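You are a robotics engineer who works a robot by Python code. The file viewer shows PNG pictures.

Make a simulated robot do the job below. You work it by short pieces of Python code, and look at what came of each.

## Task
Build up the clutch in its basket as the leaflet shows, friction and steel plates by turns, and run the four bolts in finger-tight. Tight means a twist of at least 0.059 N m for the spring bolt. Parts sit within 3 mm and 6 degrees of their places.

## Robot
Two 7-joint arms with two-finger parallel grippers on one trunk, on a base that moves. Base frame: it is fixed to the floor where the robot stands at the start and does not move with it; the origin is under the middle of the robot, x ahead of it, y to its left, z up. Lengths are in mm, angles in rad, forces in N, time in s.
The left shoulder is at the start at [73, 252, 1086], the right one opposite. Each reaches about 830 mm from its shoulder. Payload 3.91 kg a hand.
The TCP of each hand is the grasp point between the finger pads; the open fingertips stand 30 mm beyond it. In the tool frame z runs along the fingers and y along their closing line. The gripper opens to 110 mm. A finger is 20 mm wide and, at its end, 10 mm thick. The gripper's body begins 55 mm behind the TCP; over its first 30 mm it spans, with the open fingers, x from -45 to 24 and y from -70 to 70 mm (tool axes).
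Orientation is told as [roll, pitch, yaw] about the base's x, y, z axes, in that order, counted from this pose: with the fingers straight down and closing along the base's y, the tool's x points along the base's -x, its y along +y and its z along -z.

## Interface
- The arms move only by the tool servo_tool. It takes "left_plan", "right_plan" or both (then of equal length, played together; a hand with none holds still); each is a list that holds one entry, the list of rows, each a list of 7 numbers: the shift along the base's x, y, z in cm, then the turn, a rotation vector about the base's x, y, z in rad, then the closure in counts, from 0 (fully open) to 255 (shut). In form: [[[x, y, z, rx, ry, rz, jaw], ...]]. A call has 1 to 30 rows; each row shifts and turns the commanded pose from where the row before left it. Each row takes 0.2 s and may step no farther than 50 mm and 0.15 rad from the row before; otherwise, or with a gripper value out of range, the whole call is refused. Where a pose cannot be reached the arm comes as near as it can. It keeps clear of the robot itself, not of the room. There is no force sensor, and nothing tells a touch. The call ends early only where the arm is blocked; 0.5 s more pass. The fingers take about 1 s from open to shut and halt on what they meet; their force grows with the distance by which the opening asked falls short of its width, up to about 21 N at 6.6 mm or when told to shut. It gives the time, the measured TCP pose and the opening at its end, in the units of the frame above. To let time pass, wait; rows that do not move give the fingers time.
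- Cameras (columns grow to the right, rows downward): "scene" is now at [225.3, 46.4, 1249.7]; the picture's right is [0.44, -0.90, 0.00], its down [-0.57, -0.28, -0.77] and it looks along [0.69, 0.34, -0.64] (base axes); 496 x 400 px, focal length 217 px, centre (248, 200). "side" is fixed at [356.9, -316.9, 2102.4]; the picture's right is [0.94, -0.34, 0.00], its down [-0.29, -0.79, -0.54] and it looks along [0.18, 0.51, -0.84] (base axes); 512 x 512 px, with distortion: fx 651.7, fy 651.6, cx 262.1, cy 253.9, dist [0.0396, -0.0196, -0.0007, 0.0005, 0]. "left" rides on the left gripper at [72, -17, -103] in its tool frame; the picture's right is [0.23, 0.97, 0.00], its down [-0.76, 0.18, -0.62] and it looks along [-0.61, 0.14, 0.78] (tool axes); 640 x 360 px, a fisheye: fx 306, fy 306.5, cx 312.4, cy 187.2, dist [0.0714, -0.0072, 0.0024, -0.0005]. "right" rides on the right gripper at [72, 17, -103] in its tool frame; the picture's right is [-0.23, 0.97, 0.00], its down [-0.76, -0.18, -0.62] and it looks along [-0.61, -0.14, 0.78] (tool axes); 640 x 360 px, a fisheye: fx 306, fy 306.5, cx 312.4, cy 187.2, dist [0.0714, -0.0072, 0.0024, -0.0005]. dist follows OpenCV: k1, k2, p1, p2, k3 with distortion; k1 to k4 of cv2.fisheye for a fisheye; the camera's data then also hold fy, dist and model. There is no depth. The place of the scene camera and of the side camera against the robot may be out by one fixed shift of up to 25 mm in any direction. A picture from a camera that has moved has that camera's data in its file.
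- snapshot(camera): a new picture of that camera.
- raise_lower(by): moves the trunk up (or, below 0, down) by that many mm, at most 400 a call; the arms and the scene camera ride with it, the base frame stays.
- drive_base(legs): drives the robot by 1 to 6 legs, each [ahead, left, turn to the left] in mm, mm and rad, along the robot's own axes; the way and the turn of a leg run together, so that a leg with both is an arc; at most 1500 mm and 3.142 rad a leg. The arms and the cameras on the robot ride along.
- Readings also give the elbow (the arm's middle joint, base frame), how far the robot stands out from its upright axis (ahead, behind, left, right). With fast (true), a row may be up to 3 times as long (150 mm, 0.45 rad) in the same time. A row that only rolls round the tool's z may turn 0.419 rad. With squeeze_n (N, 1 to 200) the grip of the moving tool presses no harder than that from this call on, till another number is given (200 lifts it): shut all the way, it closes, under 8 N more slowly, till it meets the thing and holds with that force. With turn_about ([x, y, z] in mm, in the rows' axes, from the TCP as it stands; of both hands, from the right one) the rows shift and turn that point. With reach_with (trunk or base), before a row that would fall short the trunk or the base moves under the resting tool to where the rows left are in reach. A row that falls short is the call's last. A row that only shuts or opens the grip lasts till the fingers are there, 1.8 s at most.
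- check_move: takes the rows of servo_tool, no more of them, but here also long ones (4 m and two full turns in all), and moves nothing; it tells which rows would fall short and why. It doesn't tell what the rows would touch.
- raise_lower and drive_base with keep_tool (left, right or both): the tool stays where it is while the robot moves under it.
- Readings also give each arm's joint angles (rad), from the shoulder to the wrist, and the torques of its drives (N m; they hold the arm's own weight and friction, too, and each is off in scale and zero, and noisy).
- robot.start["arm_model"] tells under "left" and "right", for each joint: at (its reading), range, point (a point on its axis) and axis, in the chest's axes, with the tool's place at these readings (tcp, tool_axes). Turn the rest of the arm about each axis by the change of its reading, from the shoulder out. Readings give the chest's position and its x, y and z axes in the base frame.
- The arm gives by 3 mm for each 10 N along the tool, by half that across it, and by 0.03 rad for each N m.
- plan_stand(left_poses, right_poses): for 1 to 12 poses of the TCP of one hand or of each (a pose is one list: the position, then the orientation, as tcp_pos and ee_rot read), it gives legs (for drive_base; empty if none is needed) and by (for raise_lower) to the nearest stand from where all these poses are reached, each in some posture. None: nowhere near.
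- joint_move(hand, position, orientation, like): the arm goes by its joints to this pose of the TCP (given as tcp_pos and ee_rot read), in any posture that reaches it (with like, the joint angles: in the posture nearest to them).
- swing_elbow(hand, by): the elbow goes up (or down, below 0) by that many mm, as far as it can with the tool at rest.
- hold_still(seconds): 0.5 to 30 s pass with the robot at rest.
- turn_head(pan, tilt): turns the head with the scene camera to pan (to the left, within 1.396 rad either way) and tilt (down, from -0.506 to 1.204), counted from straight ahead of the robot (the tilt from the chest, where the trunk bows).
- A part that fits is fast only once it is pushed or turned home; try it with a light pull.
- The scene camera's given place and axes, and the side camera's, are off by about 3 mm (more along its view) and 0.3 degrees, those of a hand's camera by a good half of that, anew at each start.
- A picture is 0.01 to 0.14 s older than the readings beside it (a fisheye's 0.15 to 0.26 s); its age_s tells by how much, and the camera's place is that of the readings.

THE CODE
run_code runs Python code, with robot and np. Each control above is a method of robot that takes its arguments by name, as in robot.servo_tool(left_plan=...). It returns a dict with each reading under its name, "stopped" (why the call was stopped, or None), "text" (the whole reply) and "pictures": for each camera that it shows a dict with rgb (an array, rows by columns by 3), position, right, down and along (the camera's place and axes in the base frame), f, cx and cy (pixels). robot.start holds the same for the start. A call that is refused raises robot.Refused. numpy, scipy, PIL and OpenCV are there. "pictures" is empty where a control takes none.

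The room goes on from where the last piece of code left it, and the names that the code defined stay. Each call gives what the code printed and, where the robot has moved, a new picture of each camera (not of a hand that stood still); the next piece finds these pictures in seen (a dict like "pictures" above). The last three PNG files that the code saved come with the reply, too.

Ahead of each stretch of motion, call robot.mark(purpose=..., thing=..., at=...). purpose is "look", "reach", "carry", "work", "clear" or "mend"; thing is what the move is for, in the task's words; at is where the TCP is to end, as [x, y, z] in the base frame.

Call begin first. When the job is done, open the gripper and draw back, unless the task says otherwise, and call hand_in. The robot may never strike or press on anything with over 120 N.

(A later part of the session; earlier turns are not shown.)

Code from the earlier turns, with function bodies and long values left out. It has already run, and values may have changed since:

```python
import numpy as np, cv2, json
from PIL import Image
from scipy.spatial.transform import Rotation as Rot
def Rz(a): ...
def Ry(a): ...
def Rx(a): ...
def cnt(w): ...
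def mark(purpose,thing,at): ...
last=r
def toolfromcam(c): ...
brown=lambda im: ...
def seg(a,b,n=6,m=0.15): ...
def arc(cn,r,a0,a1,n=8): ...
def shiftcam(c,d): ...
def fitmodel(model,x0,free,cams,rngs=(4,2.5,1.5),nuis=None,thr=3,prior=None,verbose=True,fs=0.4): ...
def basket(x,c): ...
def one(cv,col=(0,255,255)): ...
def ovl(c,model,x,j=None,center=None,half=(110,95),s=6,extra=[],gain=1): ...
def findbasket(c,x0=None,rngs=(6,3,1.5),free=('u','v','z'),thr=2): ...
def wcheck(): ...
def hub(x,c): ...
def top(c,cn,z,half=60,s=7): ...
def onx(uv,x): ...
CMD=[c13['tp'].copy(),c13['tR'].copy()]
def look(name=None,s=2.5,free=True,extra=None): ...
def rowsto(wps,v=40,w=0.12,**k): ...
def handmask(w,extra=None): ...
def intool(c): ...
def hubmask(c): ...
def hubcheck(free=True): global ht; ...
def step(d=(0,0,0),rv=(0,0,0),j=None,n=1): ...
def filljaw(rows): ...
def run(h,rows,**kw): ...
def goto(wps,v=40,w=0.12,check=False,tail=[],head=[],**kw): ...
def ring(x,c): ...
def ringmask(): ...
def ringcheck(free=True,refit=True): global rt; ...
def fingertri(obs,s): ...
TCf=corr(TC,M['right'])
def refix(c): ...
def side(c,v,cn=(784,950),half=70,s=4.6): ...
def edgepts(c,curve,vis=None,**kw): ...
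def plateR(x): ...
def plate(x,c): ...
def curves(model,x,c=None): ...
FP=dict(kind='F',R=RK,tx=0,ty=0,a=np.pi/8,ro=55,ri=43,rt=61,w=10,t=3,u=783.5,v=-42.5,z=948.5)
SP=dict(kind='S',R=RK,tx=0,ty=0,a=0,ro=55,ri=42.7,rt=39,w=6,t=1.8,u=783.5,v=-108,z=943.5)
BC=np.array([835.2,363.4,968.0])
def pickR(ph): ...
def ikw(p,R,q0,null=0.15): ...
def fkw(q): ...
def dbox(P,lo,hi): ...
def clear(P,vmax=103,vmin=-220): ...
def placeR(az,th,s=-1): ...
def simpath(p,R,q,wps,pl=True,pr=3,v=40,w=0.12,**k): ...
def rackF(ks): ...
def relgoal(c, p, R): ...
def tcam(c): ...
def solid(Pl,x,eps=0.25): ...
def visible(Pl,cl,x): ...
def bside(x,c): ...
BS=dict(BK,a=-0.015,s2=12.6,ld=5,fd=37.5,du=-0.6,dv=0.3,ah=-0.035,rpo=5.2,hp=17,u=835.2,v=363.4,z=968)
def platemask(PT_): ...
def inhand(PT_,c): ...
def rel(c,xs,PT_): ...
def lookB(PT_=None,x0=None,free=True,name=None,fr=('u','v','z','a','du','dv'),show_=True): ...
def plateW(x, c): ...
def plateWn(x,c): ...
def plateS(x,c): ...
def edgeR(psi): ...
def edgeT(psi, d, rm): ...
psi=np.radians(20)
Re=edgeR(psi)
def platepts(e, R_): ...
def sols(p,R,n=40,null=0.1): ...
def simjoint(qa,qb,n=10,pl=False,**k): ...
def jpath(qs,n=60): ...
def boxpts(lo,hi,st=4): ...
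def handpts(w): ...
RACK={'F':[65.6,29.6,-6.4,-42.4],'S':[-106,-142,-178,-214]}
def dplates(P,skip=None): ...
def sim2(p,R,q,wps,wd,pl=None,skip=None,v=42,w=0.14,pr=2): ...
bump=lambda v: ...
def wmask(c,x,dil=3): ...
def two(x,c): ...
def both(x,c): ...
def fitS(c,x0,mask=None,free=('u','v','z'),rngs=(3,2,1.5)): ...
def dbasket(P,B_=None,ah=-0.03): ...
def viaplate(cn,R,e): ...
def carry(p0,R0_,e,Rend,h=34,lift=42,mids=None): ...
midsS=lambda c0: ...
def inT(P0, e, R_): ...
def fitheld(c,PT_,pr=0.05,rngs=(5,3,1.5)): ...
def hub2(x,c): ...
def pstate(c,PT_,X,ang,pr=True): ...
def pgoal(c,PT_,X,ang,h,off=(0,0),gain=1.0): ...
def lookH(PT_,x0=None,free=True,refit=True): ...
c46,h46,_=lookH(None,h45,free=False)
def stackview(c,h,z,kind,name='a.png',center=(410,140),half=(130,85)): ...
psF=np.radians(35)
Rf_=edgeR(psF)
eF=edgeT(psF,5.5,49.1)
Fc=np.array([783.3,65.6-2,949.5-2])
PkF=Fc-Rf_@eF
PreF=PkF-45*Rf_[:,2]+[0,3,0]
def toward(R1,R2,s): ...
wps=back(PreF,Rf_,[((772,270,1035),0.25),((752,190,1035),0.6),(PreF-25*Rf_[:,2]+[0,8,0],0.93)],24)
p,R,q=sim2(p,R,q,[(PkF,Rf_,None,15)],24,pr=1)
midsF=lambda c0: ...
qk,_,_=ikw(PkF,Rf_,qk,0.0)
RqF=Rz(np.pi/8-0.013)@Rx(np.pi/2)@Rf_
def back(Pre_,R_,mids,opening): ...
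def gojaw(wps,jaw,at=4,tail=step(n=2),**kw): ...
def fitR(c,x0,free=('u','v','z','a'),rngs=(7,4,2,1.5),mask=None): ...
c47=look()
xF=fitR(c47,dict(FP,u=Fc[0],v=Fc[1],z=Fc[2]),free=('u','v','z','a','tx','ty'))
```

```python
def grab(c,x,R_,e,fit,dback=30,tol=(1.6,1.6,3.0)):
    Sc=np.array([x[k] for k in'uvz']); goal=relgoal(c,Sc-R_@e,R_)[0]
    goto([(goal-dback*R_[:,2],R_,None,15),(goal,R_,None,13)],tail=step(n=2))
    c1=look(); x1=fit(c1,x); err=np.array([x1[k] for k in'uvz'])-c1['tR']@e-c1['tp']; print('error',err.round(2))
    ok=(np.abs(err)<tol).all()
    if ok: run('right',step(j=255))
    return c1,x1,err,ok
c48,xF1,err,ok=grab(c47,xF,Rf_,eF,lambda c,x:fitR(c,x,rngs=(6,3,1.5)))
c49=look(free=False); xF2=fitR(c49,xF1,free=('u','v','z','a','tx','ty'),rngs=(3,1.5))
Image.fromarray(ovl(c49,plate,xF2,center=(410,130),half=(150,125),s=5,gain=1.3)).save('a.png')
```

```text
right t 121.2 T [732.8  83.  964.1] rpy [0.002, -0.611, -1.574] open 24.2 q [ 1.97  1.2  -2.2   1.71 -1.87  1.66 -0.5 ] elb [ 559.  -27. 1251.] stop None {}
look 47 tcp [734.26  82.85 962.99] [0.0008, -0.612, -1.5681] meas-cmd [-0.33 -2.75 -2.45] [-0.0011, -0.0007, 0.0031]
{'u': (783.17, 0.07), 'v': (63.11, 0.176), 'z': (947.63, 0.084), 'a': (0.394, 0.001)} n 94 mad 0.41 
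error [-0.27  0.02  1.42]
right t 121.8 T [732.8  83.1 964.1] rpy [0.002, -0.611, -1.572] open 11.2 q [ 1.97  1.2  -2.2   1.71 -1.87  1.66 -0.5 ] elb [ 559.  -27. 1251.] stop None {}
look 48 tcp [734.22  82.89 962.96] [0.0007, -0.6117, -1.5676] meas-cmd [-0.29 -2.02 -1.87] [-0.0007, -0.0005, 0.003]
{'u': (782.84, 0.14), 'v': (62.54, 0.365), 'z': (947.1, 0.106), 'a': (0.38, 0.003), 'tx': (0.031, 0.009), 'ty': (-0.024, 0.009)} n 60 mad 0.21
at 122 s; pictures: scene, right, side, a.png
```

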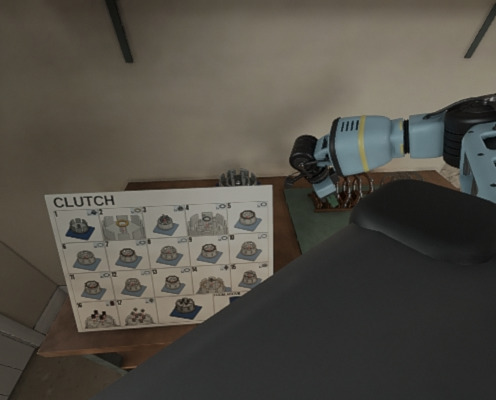

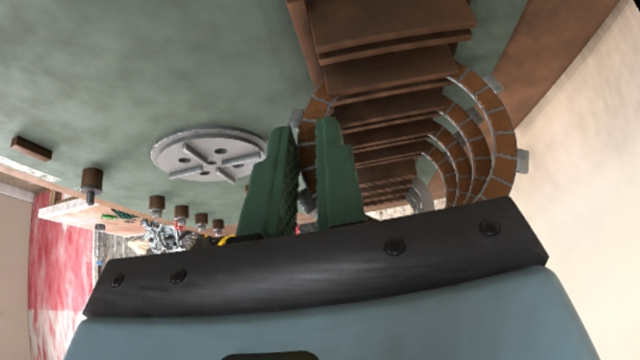

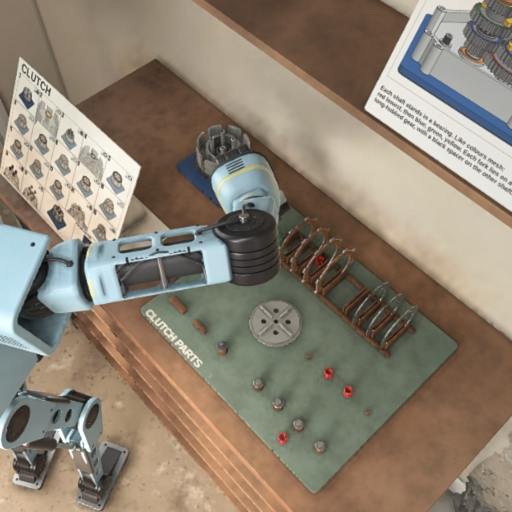

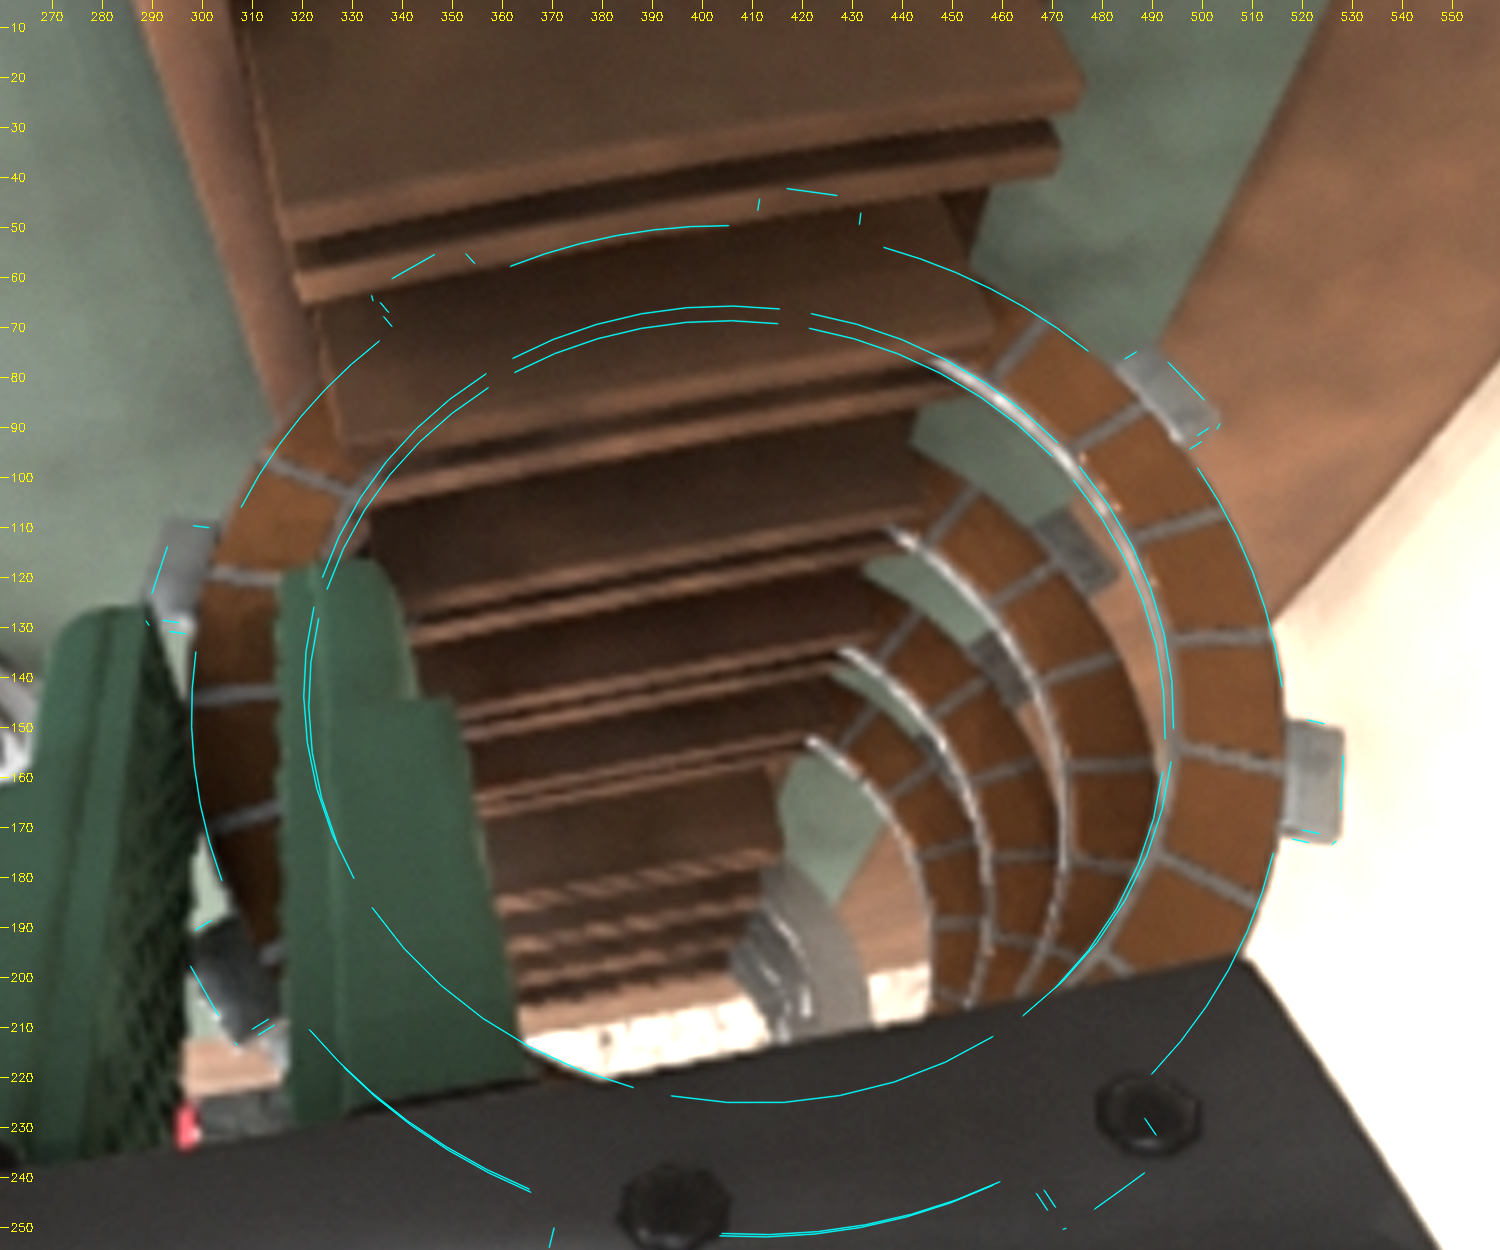

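```python
eF1=eF+Rf_.T@np.array([-0.4,-0.3,1.0])
mark('carry','friction plate',viaplate(BC+[0,0,8],RqF,eF1))
r=goto(carry(CMD[0],Rf_,eF1,RqF,h=29,mids=midsF),v=42,w=0.13,tail=step(n=2)); RACK['F'].remove(65.6)
c50=look(); PF=fitheld(c50,inT(FP,eF1,Rf_),rngs=(7,4,2,1.5)); print(eF1)
def hubbask(c,PT_,h0):
    c['mask']=np.maximum(handmask(c['open']),platemask(PT_)) if PT_ is not None else handmask(c['open'])
    h=fitmodel(hub2,dict(h0),['u','v','z','ah'],[c],rngs=(7,4,2,1.5),thr=2)
    b=fitmodel(bside,dict(BS,u=h['u'],v=h['v'],z=h['z'],ah=h['ah'],du=0,dv=0),['u','v','z','a'],[c],rngs=(2.5,1.5),thr=2)
    ex=[k@c['tR'].T+c['tp'] for k in curves(plate,PT_,TCf)] if PT_ is not None else []
    Image.fromarray(ovl(c,lambda x,c_: hub2(h,c_)+bside(b,c_),h,center=(410,130),half=(140,100),s=6,extra=ex,gain=1.2)).save('a.png')
    return h,b
h50,b50=hubbask(c50,PF,h46); pstate(c50,PF,h50,b50['a'])
```

```text
right t 125.8 T [ 793.3  331.5 1017.6] rpy [-0.001, 0.962, -1.192] open 11.1 q [ 1.69  0.99 -1.79  1.09 -0.46  1.21 -1.69] elb [ 595.   38. 1217.] stop None {}
look 49 tcp [ 795.8   332.91 1017.66] [0.0054, 0.9613, -1.186] meas-cmd [-0.04  2.27  0.46] [0.0024, -0.0024, 0.0007]
{'u': (-6.33, 0.122), 'v': (48.55, 0.149), 'z': (23.0, 0.188), 'tx': (-0.01, 0.005), 'ty': (-0.003, 0.004), 'a': (0.396, 0.003)} n 143 mad 0.25 
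[-7.46 48.7  24.56]
{'u': (835.84, 0.053), 'v': (363.64, 0.142), 'z': (969.71, 0.267), 'ah': (0.061, 0.003)} n 162 mad 0.21 
{'u': (836.04, 0.054), 'v': (364.4, 0.141), 'z': (968.35, 0.226), 'a': (-0.009, 0.001)} n 266 mad 0.36 
plate-axis [-0.57  1.47 29.74] yaw err -0.0000 tilt fix [ 0.   -0.01] finger corner over rim 22.5
at 126 s; pictures: scene, right, side, a.png
```

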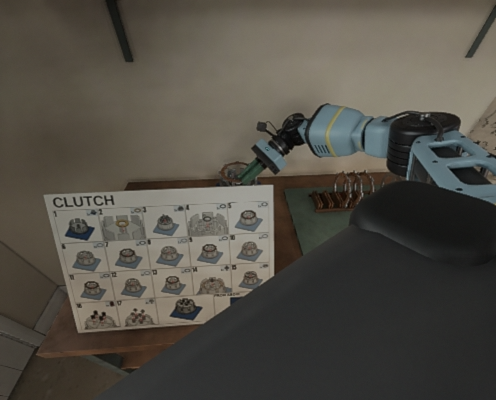

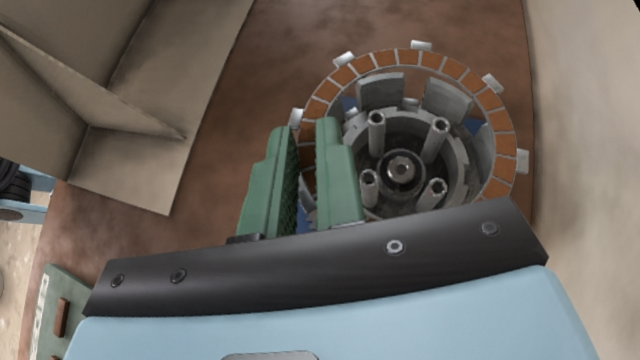

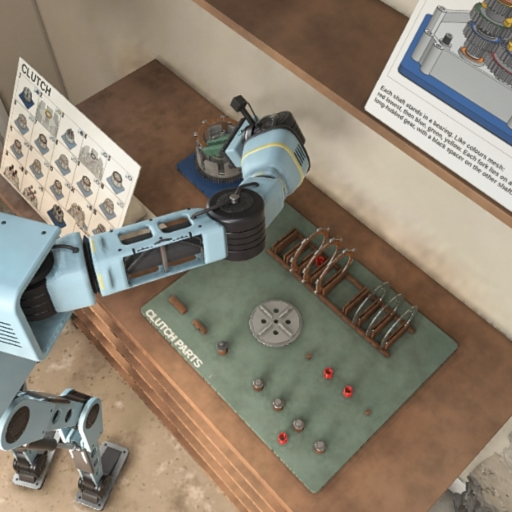

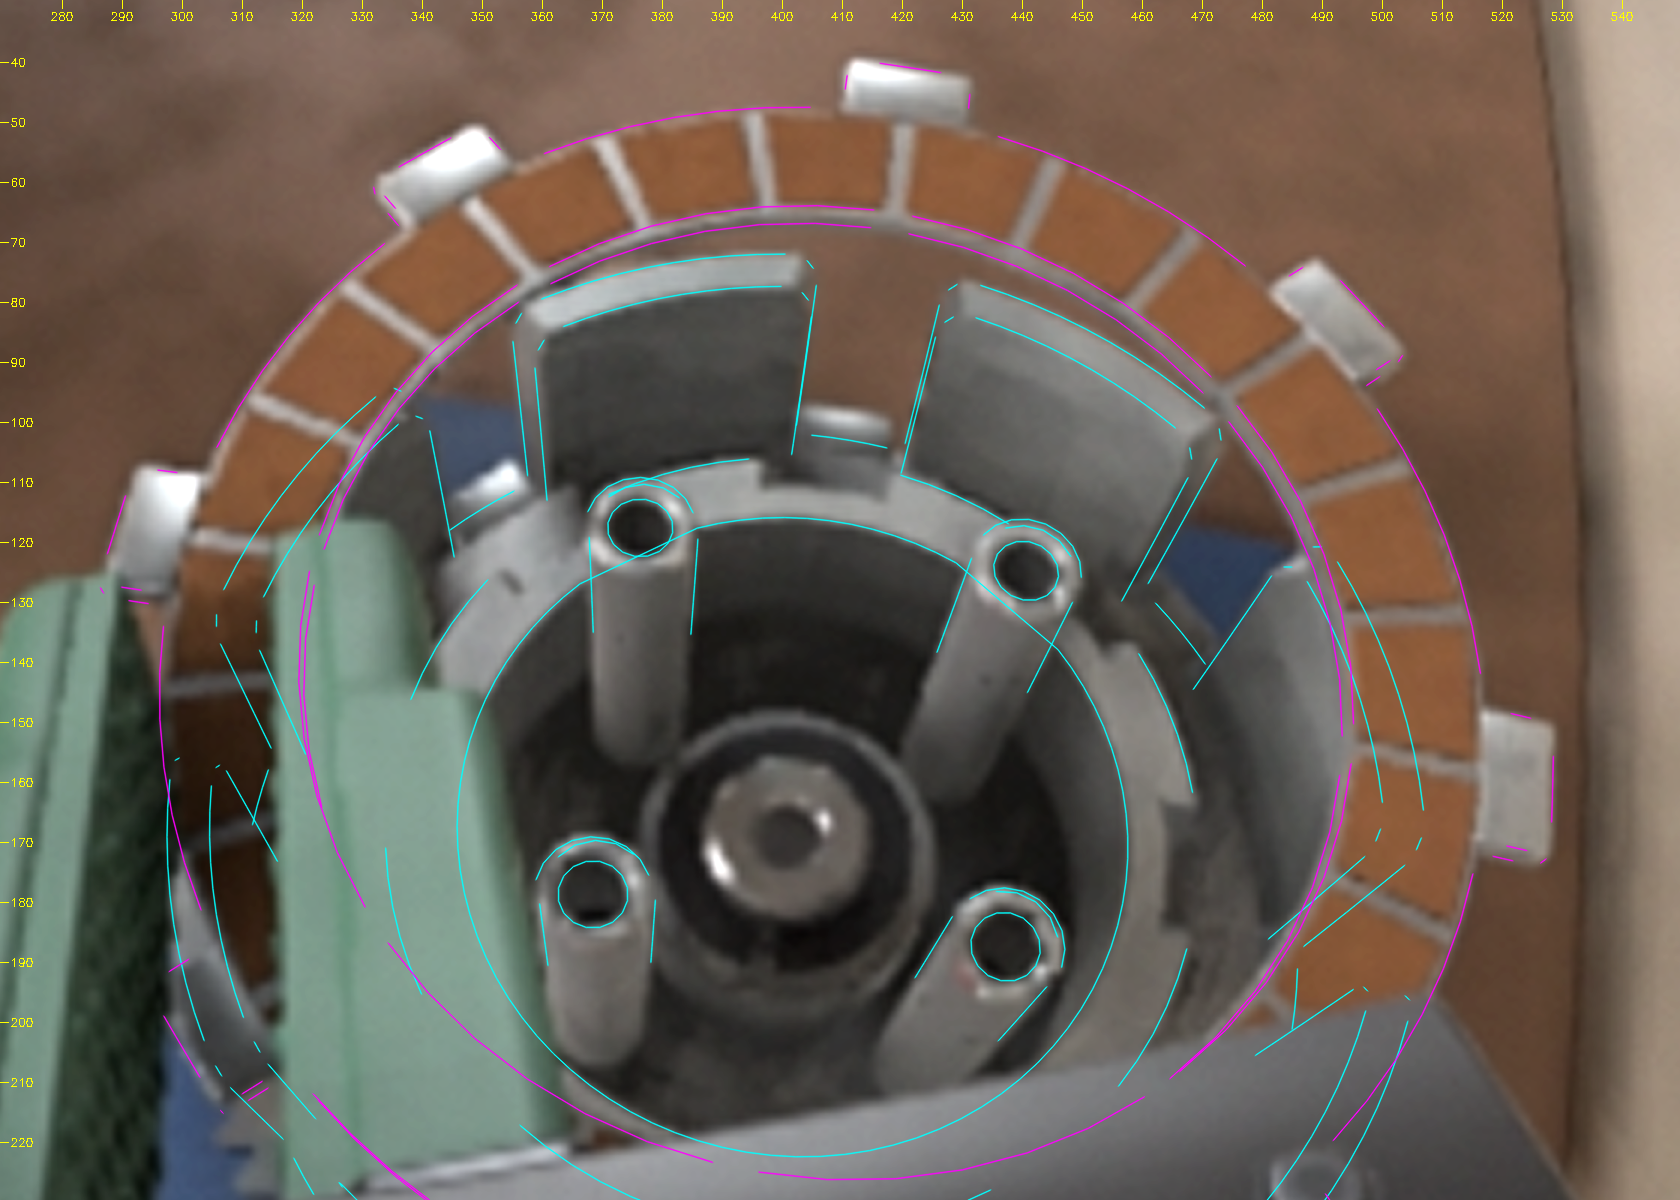

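```python
def lower(c,PT_,h,ang,clr=2.0,off=(0,0),tol=1.0,kind='F',opening=19):
    d,dR,f=pstate(c,PT_,h,ang,False); hh=d[2]-f+clr
    g=pgoal(c,PT_,h,ang,hh,off=off)
    goto([(g[0]+[0,0,0.75*(d[2]-hh)],g[1],None,6),(g[0],g[1],None,8)],tail=step(n=2))
    for it in range(2):
        c1=look(); P1=fitheld(c1,PT_,rngs=(2,1.5)); h1,b1=hubbask(c1,P1,h); a1=b1['a'] if kind=='F' else h1['ah']
        d1,dR1,f1=pstate(c1,P1,h1,a1); d0,_,_=pstate(c1,PT_,h1,a1); e=(d0+d1)[:2]/2-off
        ok=np.linalg.norm(e)<tol and np.linalg.norm(Rot.from_matrix(dR1).as_rotvec())<0.025 and f1<5
        if ok or it==1 or np.linalg.norm(e)>3: break
        run('right',step([-e[0],-e[1],min(0,clr-f1)*0.7])+step(n=2))
    if ok:
        mark('clear','friction plate' if kind=='F' else 'steel plate',CMD[0]); run('right',step(j=cnt(opening)))
        c2=look(free=False); h2,b2=hubbask(c2,None,h1); return c2,h2,True
    print('NOT released'); return c1,h1,False
c51,h51,ok=lower(c50,PF,h50,-0.011,tol=1.1,opening=19.5)
if ok: m,P_=stackview(c51,h51,-26.4,'F',center=(410,130),half=(140,100))
```

```text
right t 127.0 T [797.3 329.8 997.5] rpy [0.004, 0.967, -1.188] open 11.1 q [ 1.64  0.97 -1.78  1.05 -0.44  1.21 -1.74] elb [ 595.   46. 1203.] stop None {}
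look 50 tcp [797.18 329.96 998.13] [0.0099, 0.9683, -1.1831] meas-cmd [0.94 0.22 1.7 ] [0.0049, 0.0039, 0.0015]
{'u': (-6.6, 0.156), 'v': (48.68, 0.172), 'z': (23.58, 0.199), 'tx': (-0.006, 0.006), 'ty': (-0.002, 0.005), 'a': (0.394, 0.003)} n 143 mad 0.35 
{'u': (835.25, 0.047), 'v': (363.83, 0.098), 'z': (969.9, 0.176), 'ah': (0.063, 0.002)} n 177 mad 0.2 
{'u': (835.38, 0.042), 'v': (364.21, 0.102), 'z': (970.0, 0.185), 'a': (-0.008, 0.002)} n 190 mad 0.26 
plate-axis [ 1.43 -1.23  9.7 ] yaw err -0.0037 tilt fix [-0.01 -0.  ] finger corner over rim 2.9
plate-axis [ 1.42 -1.58 10.25] yaw err -0.0023 tilt fix [-0.   -0.01] finger corner over rim 2.9
right t 127.7 T [793.  330.7 996.6] rpy [0.004, 0.967, -1.188] open 11.1 q [ 1.64  0.97 -1.78  1.06 -0.44  1.2  -1.73] elb [ 597.   42. 1202.] stop None {}
look 51 tcp [794.94 330.85 996.27] [0.0083, 0.9666, -1.1856] meas-cmd [-0.11 -0.34  0.04] [0.002, 0.0033, -0.0]
{'u': (-6.38, 0.14), 'v': (48.45, 0.131), 'z': (23.2, 0.185), 'tx': (-0.006, 0.005), 'ty': (-0.004, 0.004), 'a': (0.394, 0.002)} n 135 mad 0.28 
{'u': (835.44, 0.045), 'v': (363.11, 0.106), 'z': (968.86, 0.182), 'ah': (0.062, 0.002)} n 174 mad 0.21 
{'u': (835.49, 0.039), 'v': (363.15, 0.096), 'z': (969.47, 0.215), 'a': (-0.012, 0.002)} n 191 mad 0.26 
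plate-axis [-1.11  0.04  9.21] yaw err -0.0016 tilt fix [-0. -0.] finger corner over rim 2.1
plate-axis [-0.96 -0.05  9.36] yaw err 0.0002 tilt fix [-0.   -0.01] finger corner over rim 2.1
right t 128.3 T [793.  330.6 996.6] rpy [0.004, 0.967, -1.188] open 19.1 q [ 1.64  0.97 -1.78  1.06 -0.44  1.2  -1.73] elb [ 597.   42. 1202.] stop None {}
look 52 tcp [795.02 330.8  996.27] [0.008, 0.9665, -1.186] meas-cmd [-0.01 -0.3   0.03] [0.0015, 0.0028, -0.0001]
{'u': (835.48, 0.057), 'v': (363.19, 0.132), 'z': (968.96, 0.223), 'ah': (0.061, 0.002)} n 156 mad 0.22 
{'u': (835.45, 0.033), 'v': (363.24, 0.055), 'z': (968.65, 0.084), 'a': (-0.011, 0.001)} n 413 mad 0.25
at 128 s; pictures: scene, right, side, a.png
```

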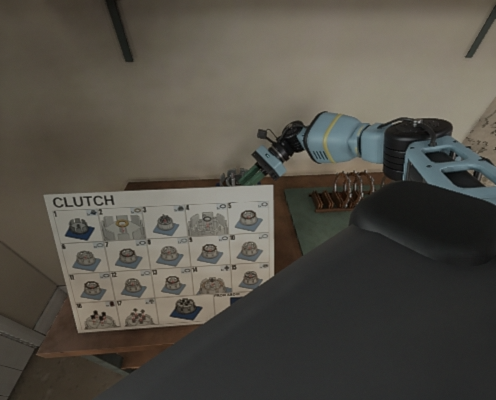

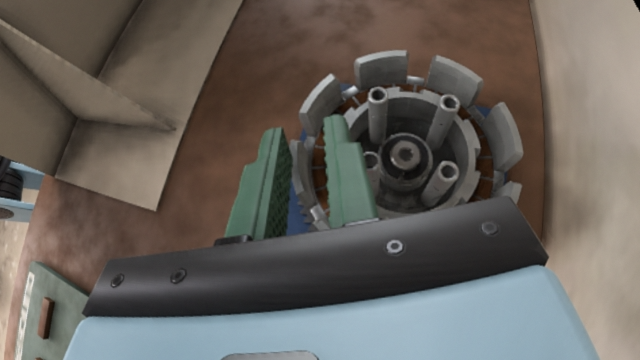

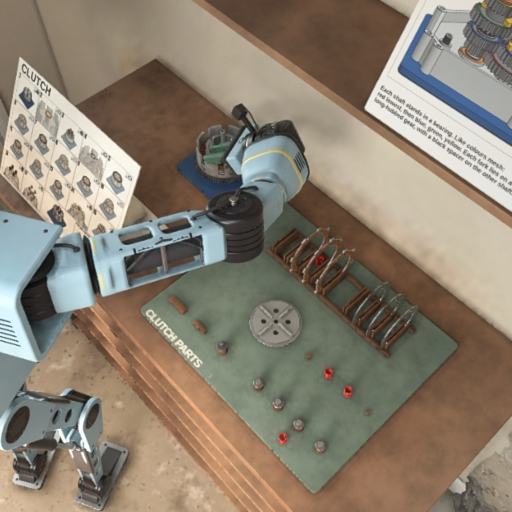

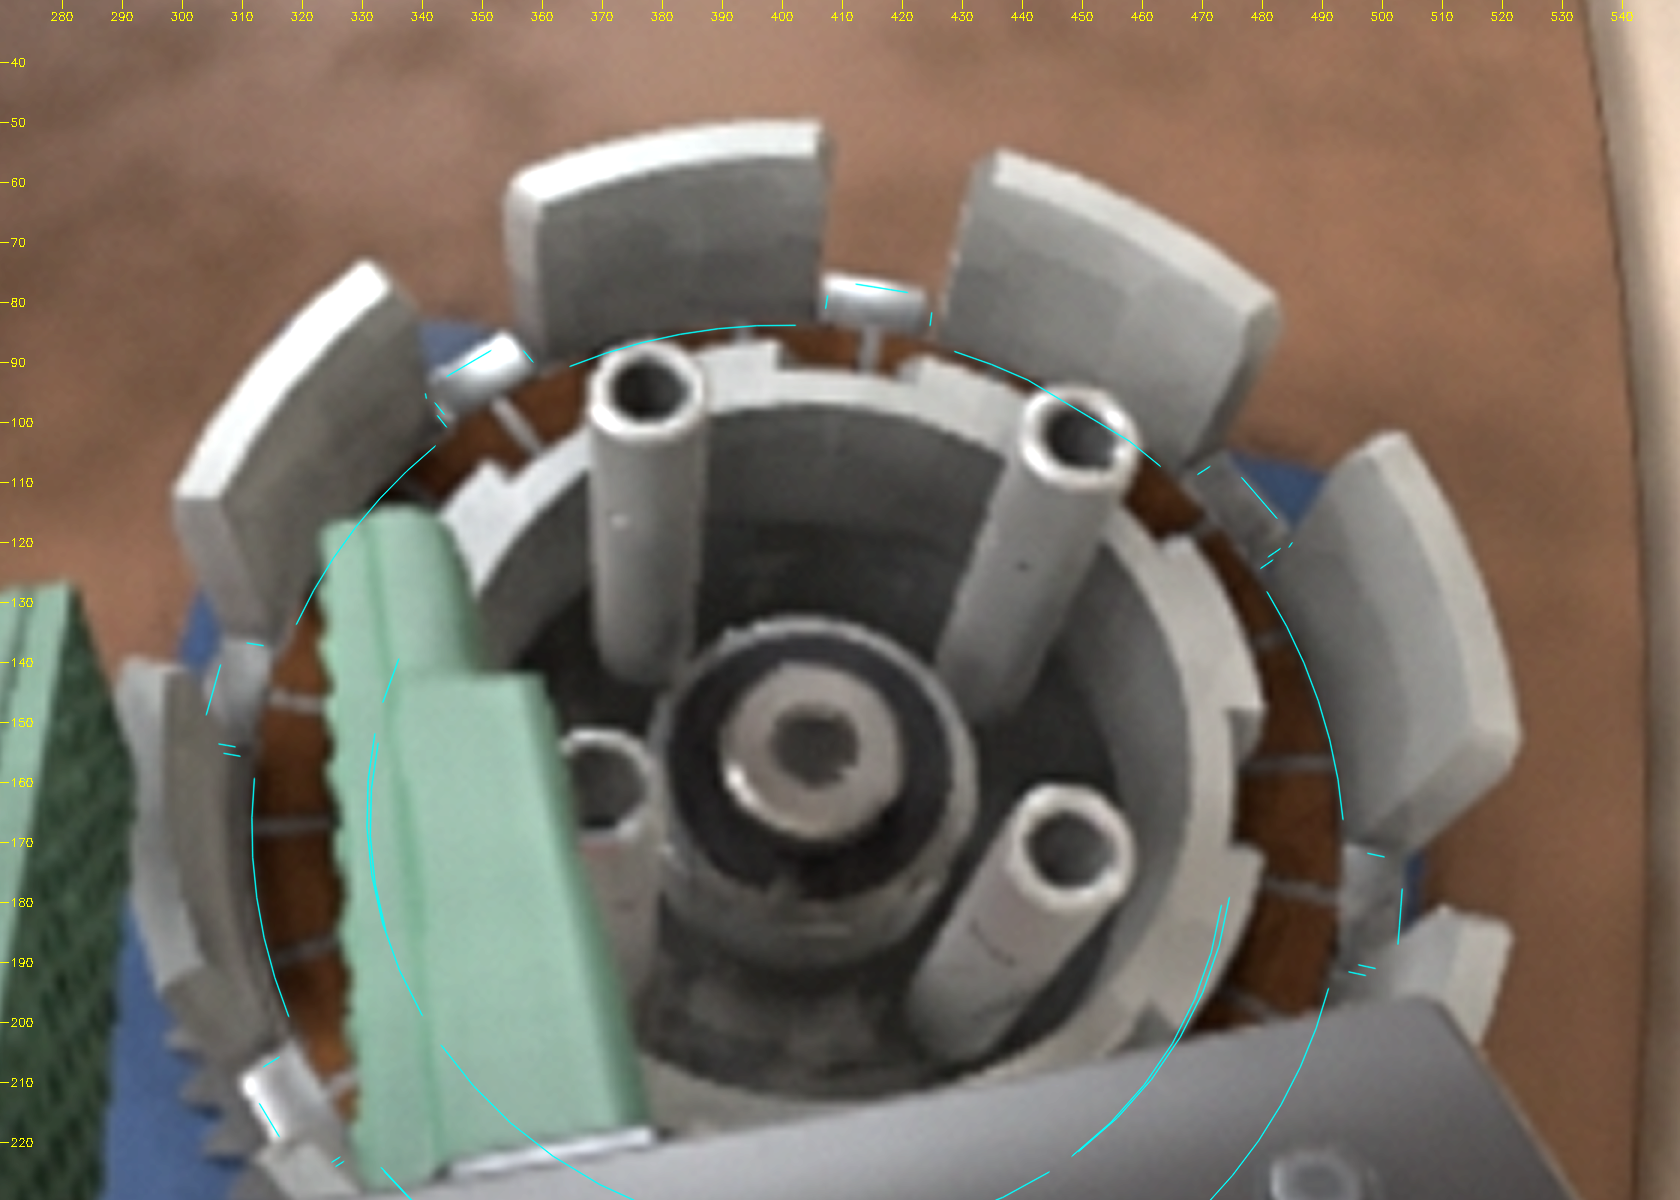

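```python
eS=edgeT(psi,6.5,46.6)+Re.T@np.array([0,0,-3.0])
def planS(v):
    Sc=np.array([783.3,v-2,943.]); Pk=Sc-Re@eS; Pre=Pk-52*Re[:,2]+[0,3,0]
    return Sc,Pk,back(Pre,Re,[((780,240,1050),0.25),((755,120,1065),0.55),((738,v+110,1068),0.86),(Pk-98*Re[:,2]+[0,5,0],1.0)],27)
Sc,Pk,wps=planS(-142)
p,R,q=sim2(CMD[0],CMD[1],last['right_joint angles'],wps,27,pr=2)
p,R,q=sim2(p,R,q,[(Pk,Re,None,15)],27,pr=1,skip=-142)
Rq=Rz(0.045)@Rx(np.pi/2)@Re
midsS=lambda c0:[(c0+[0,1,90],0.13),((783,c0[1]+30,1068),0.33),((786,0,1072),0.6),((808,200,1048),0.88),((830,335,1022),1.0)]
sim2(p,R,q,carry(p,R,eS,Rq,h=30,mids=midsS),14,pl=platepts(eS,Re),skip=-142,pr=2)
for w_ in(14,18): print(dbasket(handpts(w_)@Rq.T+BC+[0,0,9.5]-Rq@eS,ah=0.061))
```

```text
0 [ 794.  329. 1003.] [ 1.65  0.98 -1.78  1.06 -0.45  1.2  -1.72] 0.0 {'rack': 76, 'walls': 135, 'bask': 0, 'leaf': 135, 'table': 85, 'wall': 39}
   2 [ 790.  295. 1036.] [ 1.78  1.09 -1.84  1.2  -0.57  1.21 -1.58] 0.0 {'rack': 97, 'walls': 148, 'bask': 21, 'leaf': 141, 'table': 114, 'wall': 49}
   4 [ 777.  228. 1052.] [ 1.99  1.24 -1.95  1.38 -0.87  1.26 -1.33] 0.0 {'rack': 107, 'walls': 151, 'bask': 65, 'leaf': 143, 'table': 128, 'wall': 70}
   6 [ 761.  147. 1062.] [ 2.14  1.39 -2.    1.53 -1.18  1.42 -1.14] 0.0 {'rack': 105, 'walls': 113, 'bask': 131, 'leaf': 162, 'table': 137, 'wall': 92}
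   8 [ 749.   66. 1066.] [ 2.23  1.52 -2.    1.59 -1.44  1.59 -1.09] 0.0 {'rack': 39, 'walls': 111, 'bask': 213, 'leaf': 162, 'table': 144, 'wall': 112}
   10 [ 740.  -17. 1068.] [ 2.27  1.63 -1.98  1.62 -1.69  1.73 -1.12] 0.0 {'rack': 28, 'walls': 114, 'bask': 269, 'leaf': 162, 'table': 147, 'wall': 127}
   12 [ 737.  -94. 1052.] [ 2.23  1.7  -1.99  1.59 -1.95  1.74 -1.17] 0.0 {'rack': 35, 'walls': 98, 'bask': 304, 'leaf': 162, 'table': 131, 'wall': 137}
   14 [ 737. -110. 1012.] [ 2.19  1.71 -2.06  1.55 -1.95  1.61 -1.18] 0.0 {'rack': 11, 'walls': 58, 'bask': 313, 'leaf': 162, 'table': 91, 'wall': 138}
  min {'rack': 11, 'walls': 58, 'bask': 0, 'leaf': 135, 'table': 85, 'wall': 38} rows 15
   0 [ 737. -113. 1005.] [ 2.18  1.71 -2.08  1.54 -1.94  1.59 -1.18] 0.0 {'rack': 44, 'walls': 52, 'bask': 314, 'leaf': 162, 'table': 85, 'wall': 138}
   1 [ 737. -118.  993.] [ 2.17  1.71 -2.1   1.52 -1.94  1.55 -1.18] 0.0 {'rack': 33, 'walls': 39, 'bask': 314, 'leaf': 162, 'table': 72, 'wall': 138}
   2 [ 737. -123.  981.] [ 2.16  1.7  -2.13  1.5  -1.93  1.51 -1.18] 0.0 {'rack': 21, 'walls': 27, 'bask': 315, 'leaf': 162, 'table': 60, 'wall': 138}
   3 [ 737. -129.  969.] [ 2.14  1.7  -2.16  1.48 -1.93  1.46 -1.19] 0.0 {'rack': 11, 'walls': 15, 'bask': 316, 'leaf': 162, 'table': 48, 'wall': 138}
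   4 [ 737. -131.  963.] [ 2.14  1.69 -2.17  1.47 -1.92  1.44 -1.19] 0.0 {'rack': 10, 'walls': 9, 'bask': 317, 'leaf': 162, 'table': 42, 'wall': 138}
  min {'rack': 10, 'walls': 9, 'bask': 314, 'leaf': 162, 'table': 42, 'wall': 138} rows 5
   0 [ 737. -131.  974.] [ 2.15  1.7  -2.14  1.48 -1.93  1.48 -1.2 ] 0.0 {'rack': 12, 'walls': 0, 'bask': 319, 'leaf': 162, 'table': -2, 'wall': 101}
   2 [ 737. -133. 1034.] [ 2.24  1.75 -1.99  1.46 -1.88  1.65 -1.33] 0.0 {'rack': 26, 'walls': 14, 'bask': 341, 'leaf': 162, 'table': 47, 'wall': 101}
   4 [ 737. -122. 1078.] [ 2.33  1.75 -1.9   1.34 -1.67  1.76 -1.45] 0.0 {'rack': 58, 'walls': 66, 'bask': 384, 'leaf': 162, 'table': 99, 'wall': 101}
   6 [ 738.  -76. 1093.] [ 2.38  1.74 -1.92  1.3  -1.4   1.75 -1.43] 0.0 {'rack': 12, 'walls': 96, 'bask': 339, 'leaf': 162, 'table': 129, 'wall': 100}
   8 [ 740.   -8. 1095.] [ 2.4   1.74 -2.02  1.35 -1.11  1.62 -1.38] 0.0 {'rack': 21, 'walls': 110, 'bask': 258, 'leaf': 162, 'table': 143, 'wall': 98}
   10 [ 750.   74. 1082.] [ 2.38  1.68 -2.17  1.44 -0.86  1.37 -1.37] 0.0 {'rack': 59, 'walls': 114, 'bask': 171, 'leaf': 162, 'table': 146, 'wall': 88}
   12 [ 759.  155. 1069.] [ 2.32  1.55 -2.32  1.49 -0.54  1.11 -1.51] 0.0 {'rack': 67, 'walls': 130, 'bask': 96, 'leaf': 162, 'table': 147, 'wall': 79}
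   14 [ 771.  236. 1053.] [ 2.16  1.36 -2.36  1.48 -0.16  0.92 -1.75] 0.0 {'rack': 47, 'walls': 125, 'bask': 49, 'leaf': 147, 'table': 141, 'wall': 67}
   16 [ 785.  314. 1034.] [ 1.94  1.16 -2.25  1.4   0.15  0.84 -1.96] 0.0 {'rack': 39, 'walls': 120, 'bask': 31, 'leaf': 113, 'table': 122, 'wall': 54}
   18 [ 790.  341. 1011.] [ 1.85  1.08 -2.21  1.34  0.22  0.81 -2.02] 0.0 {'rack': 34, 'walls': 107, 'bask': 6, 'leaf': 100, 'table': 99, 'wall': 49}
  min {'rack': 12, 'walls': 0, 'bask': 6, 'leaf': 100, 'table': -2, 'wall': 49} rows 19
{'post': 3.0, 'rim': 3.0, 'drum': 10.7}
{'post': 1.1, 'rim': 3.0, 'drum': 10.7}
at 128 s; pictures: none, as the robot has not moved
```

```python
mark('reach','steel plate',Pk)
r=gojaw(wps,cnt(27))
def Fmask(c,vs,ref):
    m=np.zeros((360,640),np.uint8)
    for v in vs:
        if v<c['position'][1]-15: m|=wmask(c,dict(FP,u=ref[0],v=v+ref[1],z=ref[2]))
    return m
def fitSr(c,x0,rngs=(6,3,1.5)):
    return fitR(c,x0,free=('u','v','z'),rngs=rngs,mask=Fmask(c,RACK['F'],(x0['u'],x0['v']-x0['v0'],x0['z']+4.4)))
c52=look()
xS=fitSr(c52,dict(SP,u=Sc[0],v=Sc[1],z=Sc[2],v0=-142))
Image.fromarray(ovl(c52,plate,xS,center=(390,110),half=(140,110),s=6,gain=1.4)).save('a.png')
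```

```text
right t 131.8 T [ 735.  -108.1 1013.1] rpy [0.0, -0.351, -1.571] open 27.2 q [ 2.15  1.71 -2.01  1.57 -1.94  1.62 -1.17] elb [ 442. -133. 1221.] stop None {}
look 53 tcp [ 737.03 -109.15 1014.01] [-0.0017, -0.3491, -1.5678] meas-cmd [0.33 0.91 2.12] [-0.0, 0.0016, 0.0024]
{'u': (784.15, 0.079), 'v': (-143.01, 0.213), 'z': (944.7, 0.174)} n 136 mad 0.39
at 132 s; pictures: scene, right, side, a.png
```

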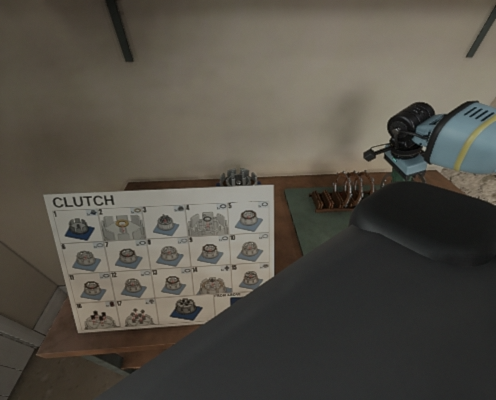

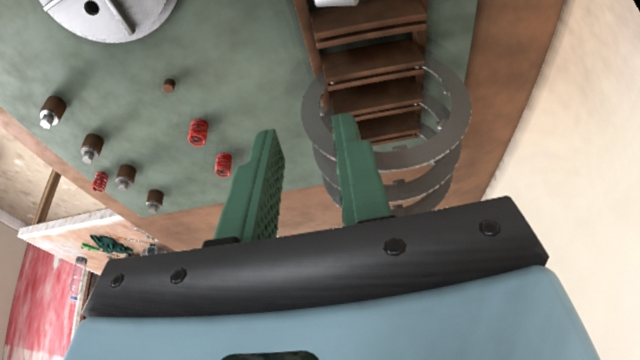

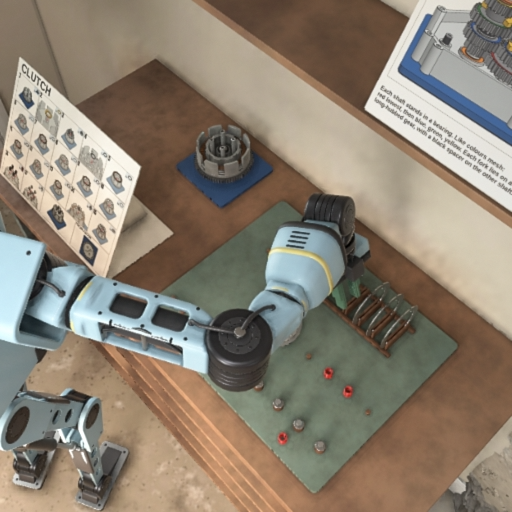

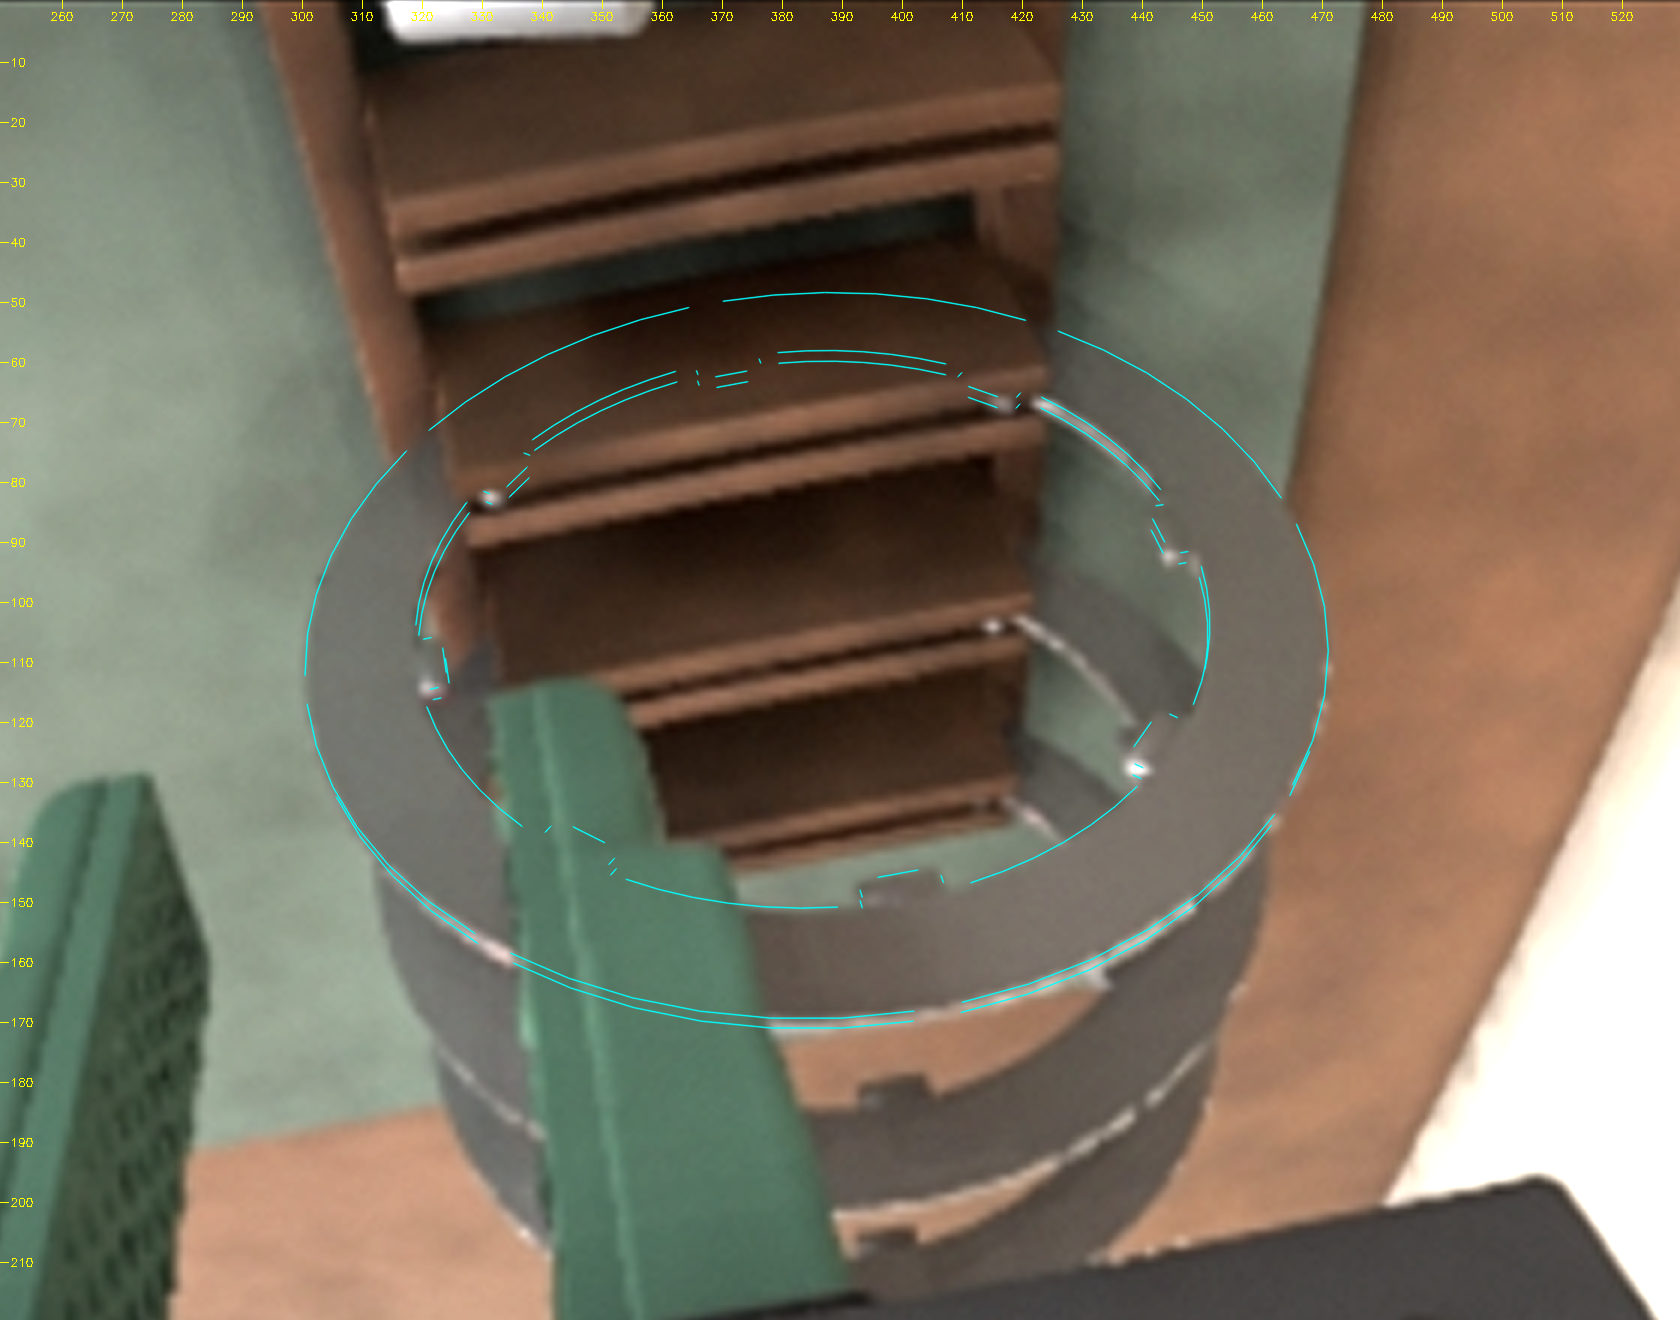

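```python
c53,xS1,err,ok=grab(c52,xS,Re,eS,fitSr,dback=36,tol=(1.8,1.6,2.8))
c54=look(free=False)
Image.fromarray(ovl(c54,plate,xS1,center=(410,130),half=(150,125),s=5,gain=1.4)).save('a.png')
```

```text
right t 133.3 T [ 737.6 -129.3  961.5] rpy [0.001, -0.346, -1.572] open 27.2 q [ 2.06  1.69 -2.1   1.48 -1.91  1.43 -1.18] elb [ 445. -132. 1224.] stop None {}
look 54 tcp [ 737.29 -131.48  960.88] [0.0001, -0.3491, -1.5692] meas-cmd [-0.02 -0.94 -2.25] [-0.0001, -0.0001, 0.0017]
{'u': (783.74, 0.062), 'v': (-143.44, 0.136), 'z': (943.03, 0.11)} n 99 mad 0.34 
error [-0.17  1.12  2.17]
right t 133.9 T [ 737.6 -129.2  961.5] rpy [0.001, -0.346, -1.572] open 14.4 q [ 2.06  1.69 -2.1   1.48 -1.91  1.43 -1.18] elb [ 445. -132. 1224.] stop None {}
look 55 tcp [ 737.33 -131.38  960.88] [-0.0001, -0.349, -1.5689] meas-cmd [ 0.03 -0.61 -1.69] [0.0, 0.0001, 0.0015]
at 134 s; pictures: scene, right, side, a.png
```

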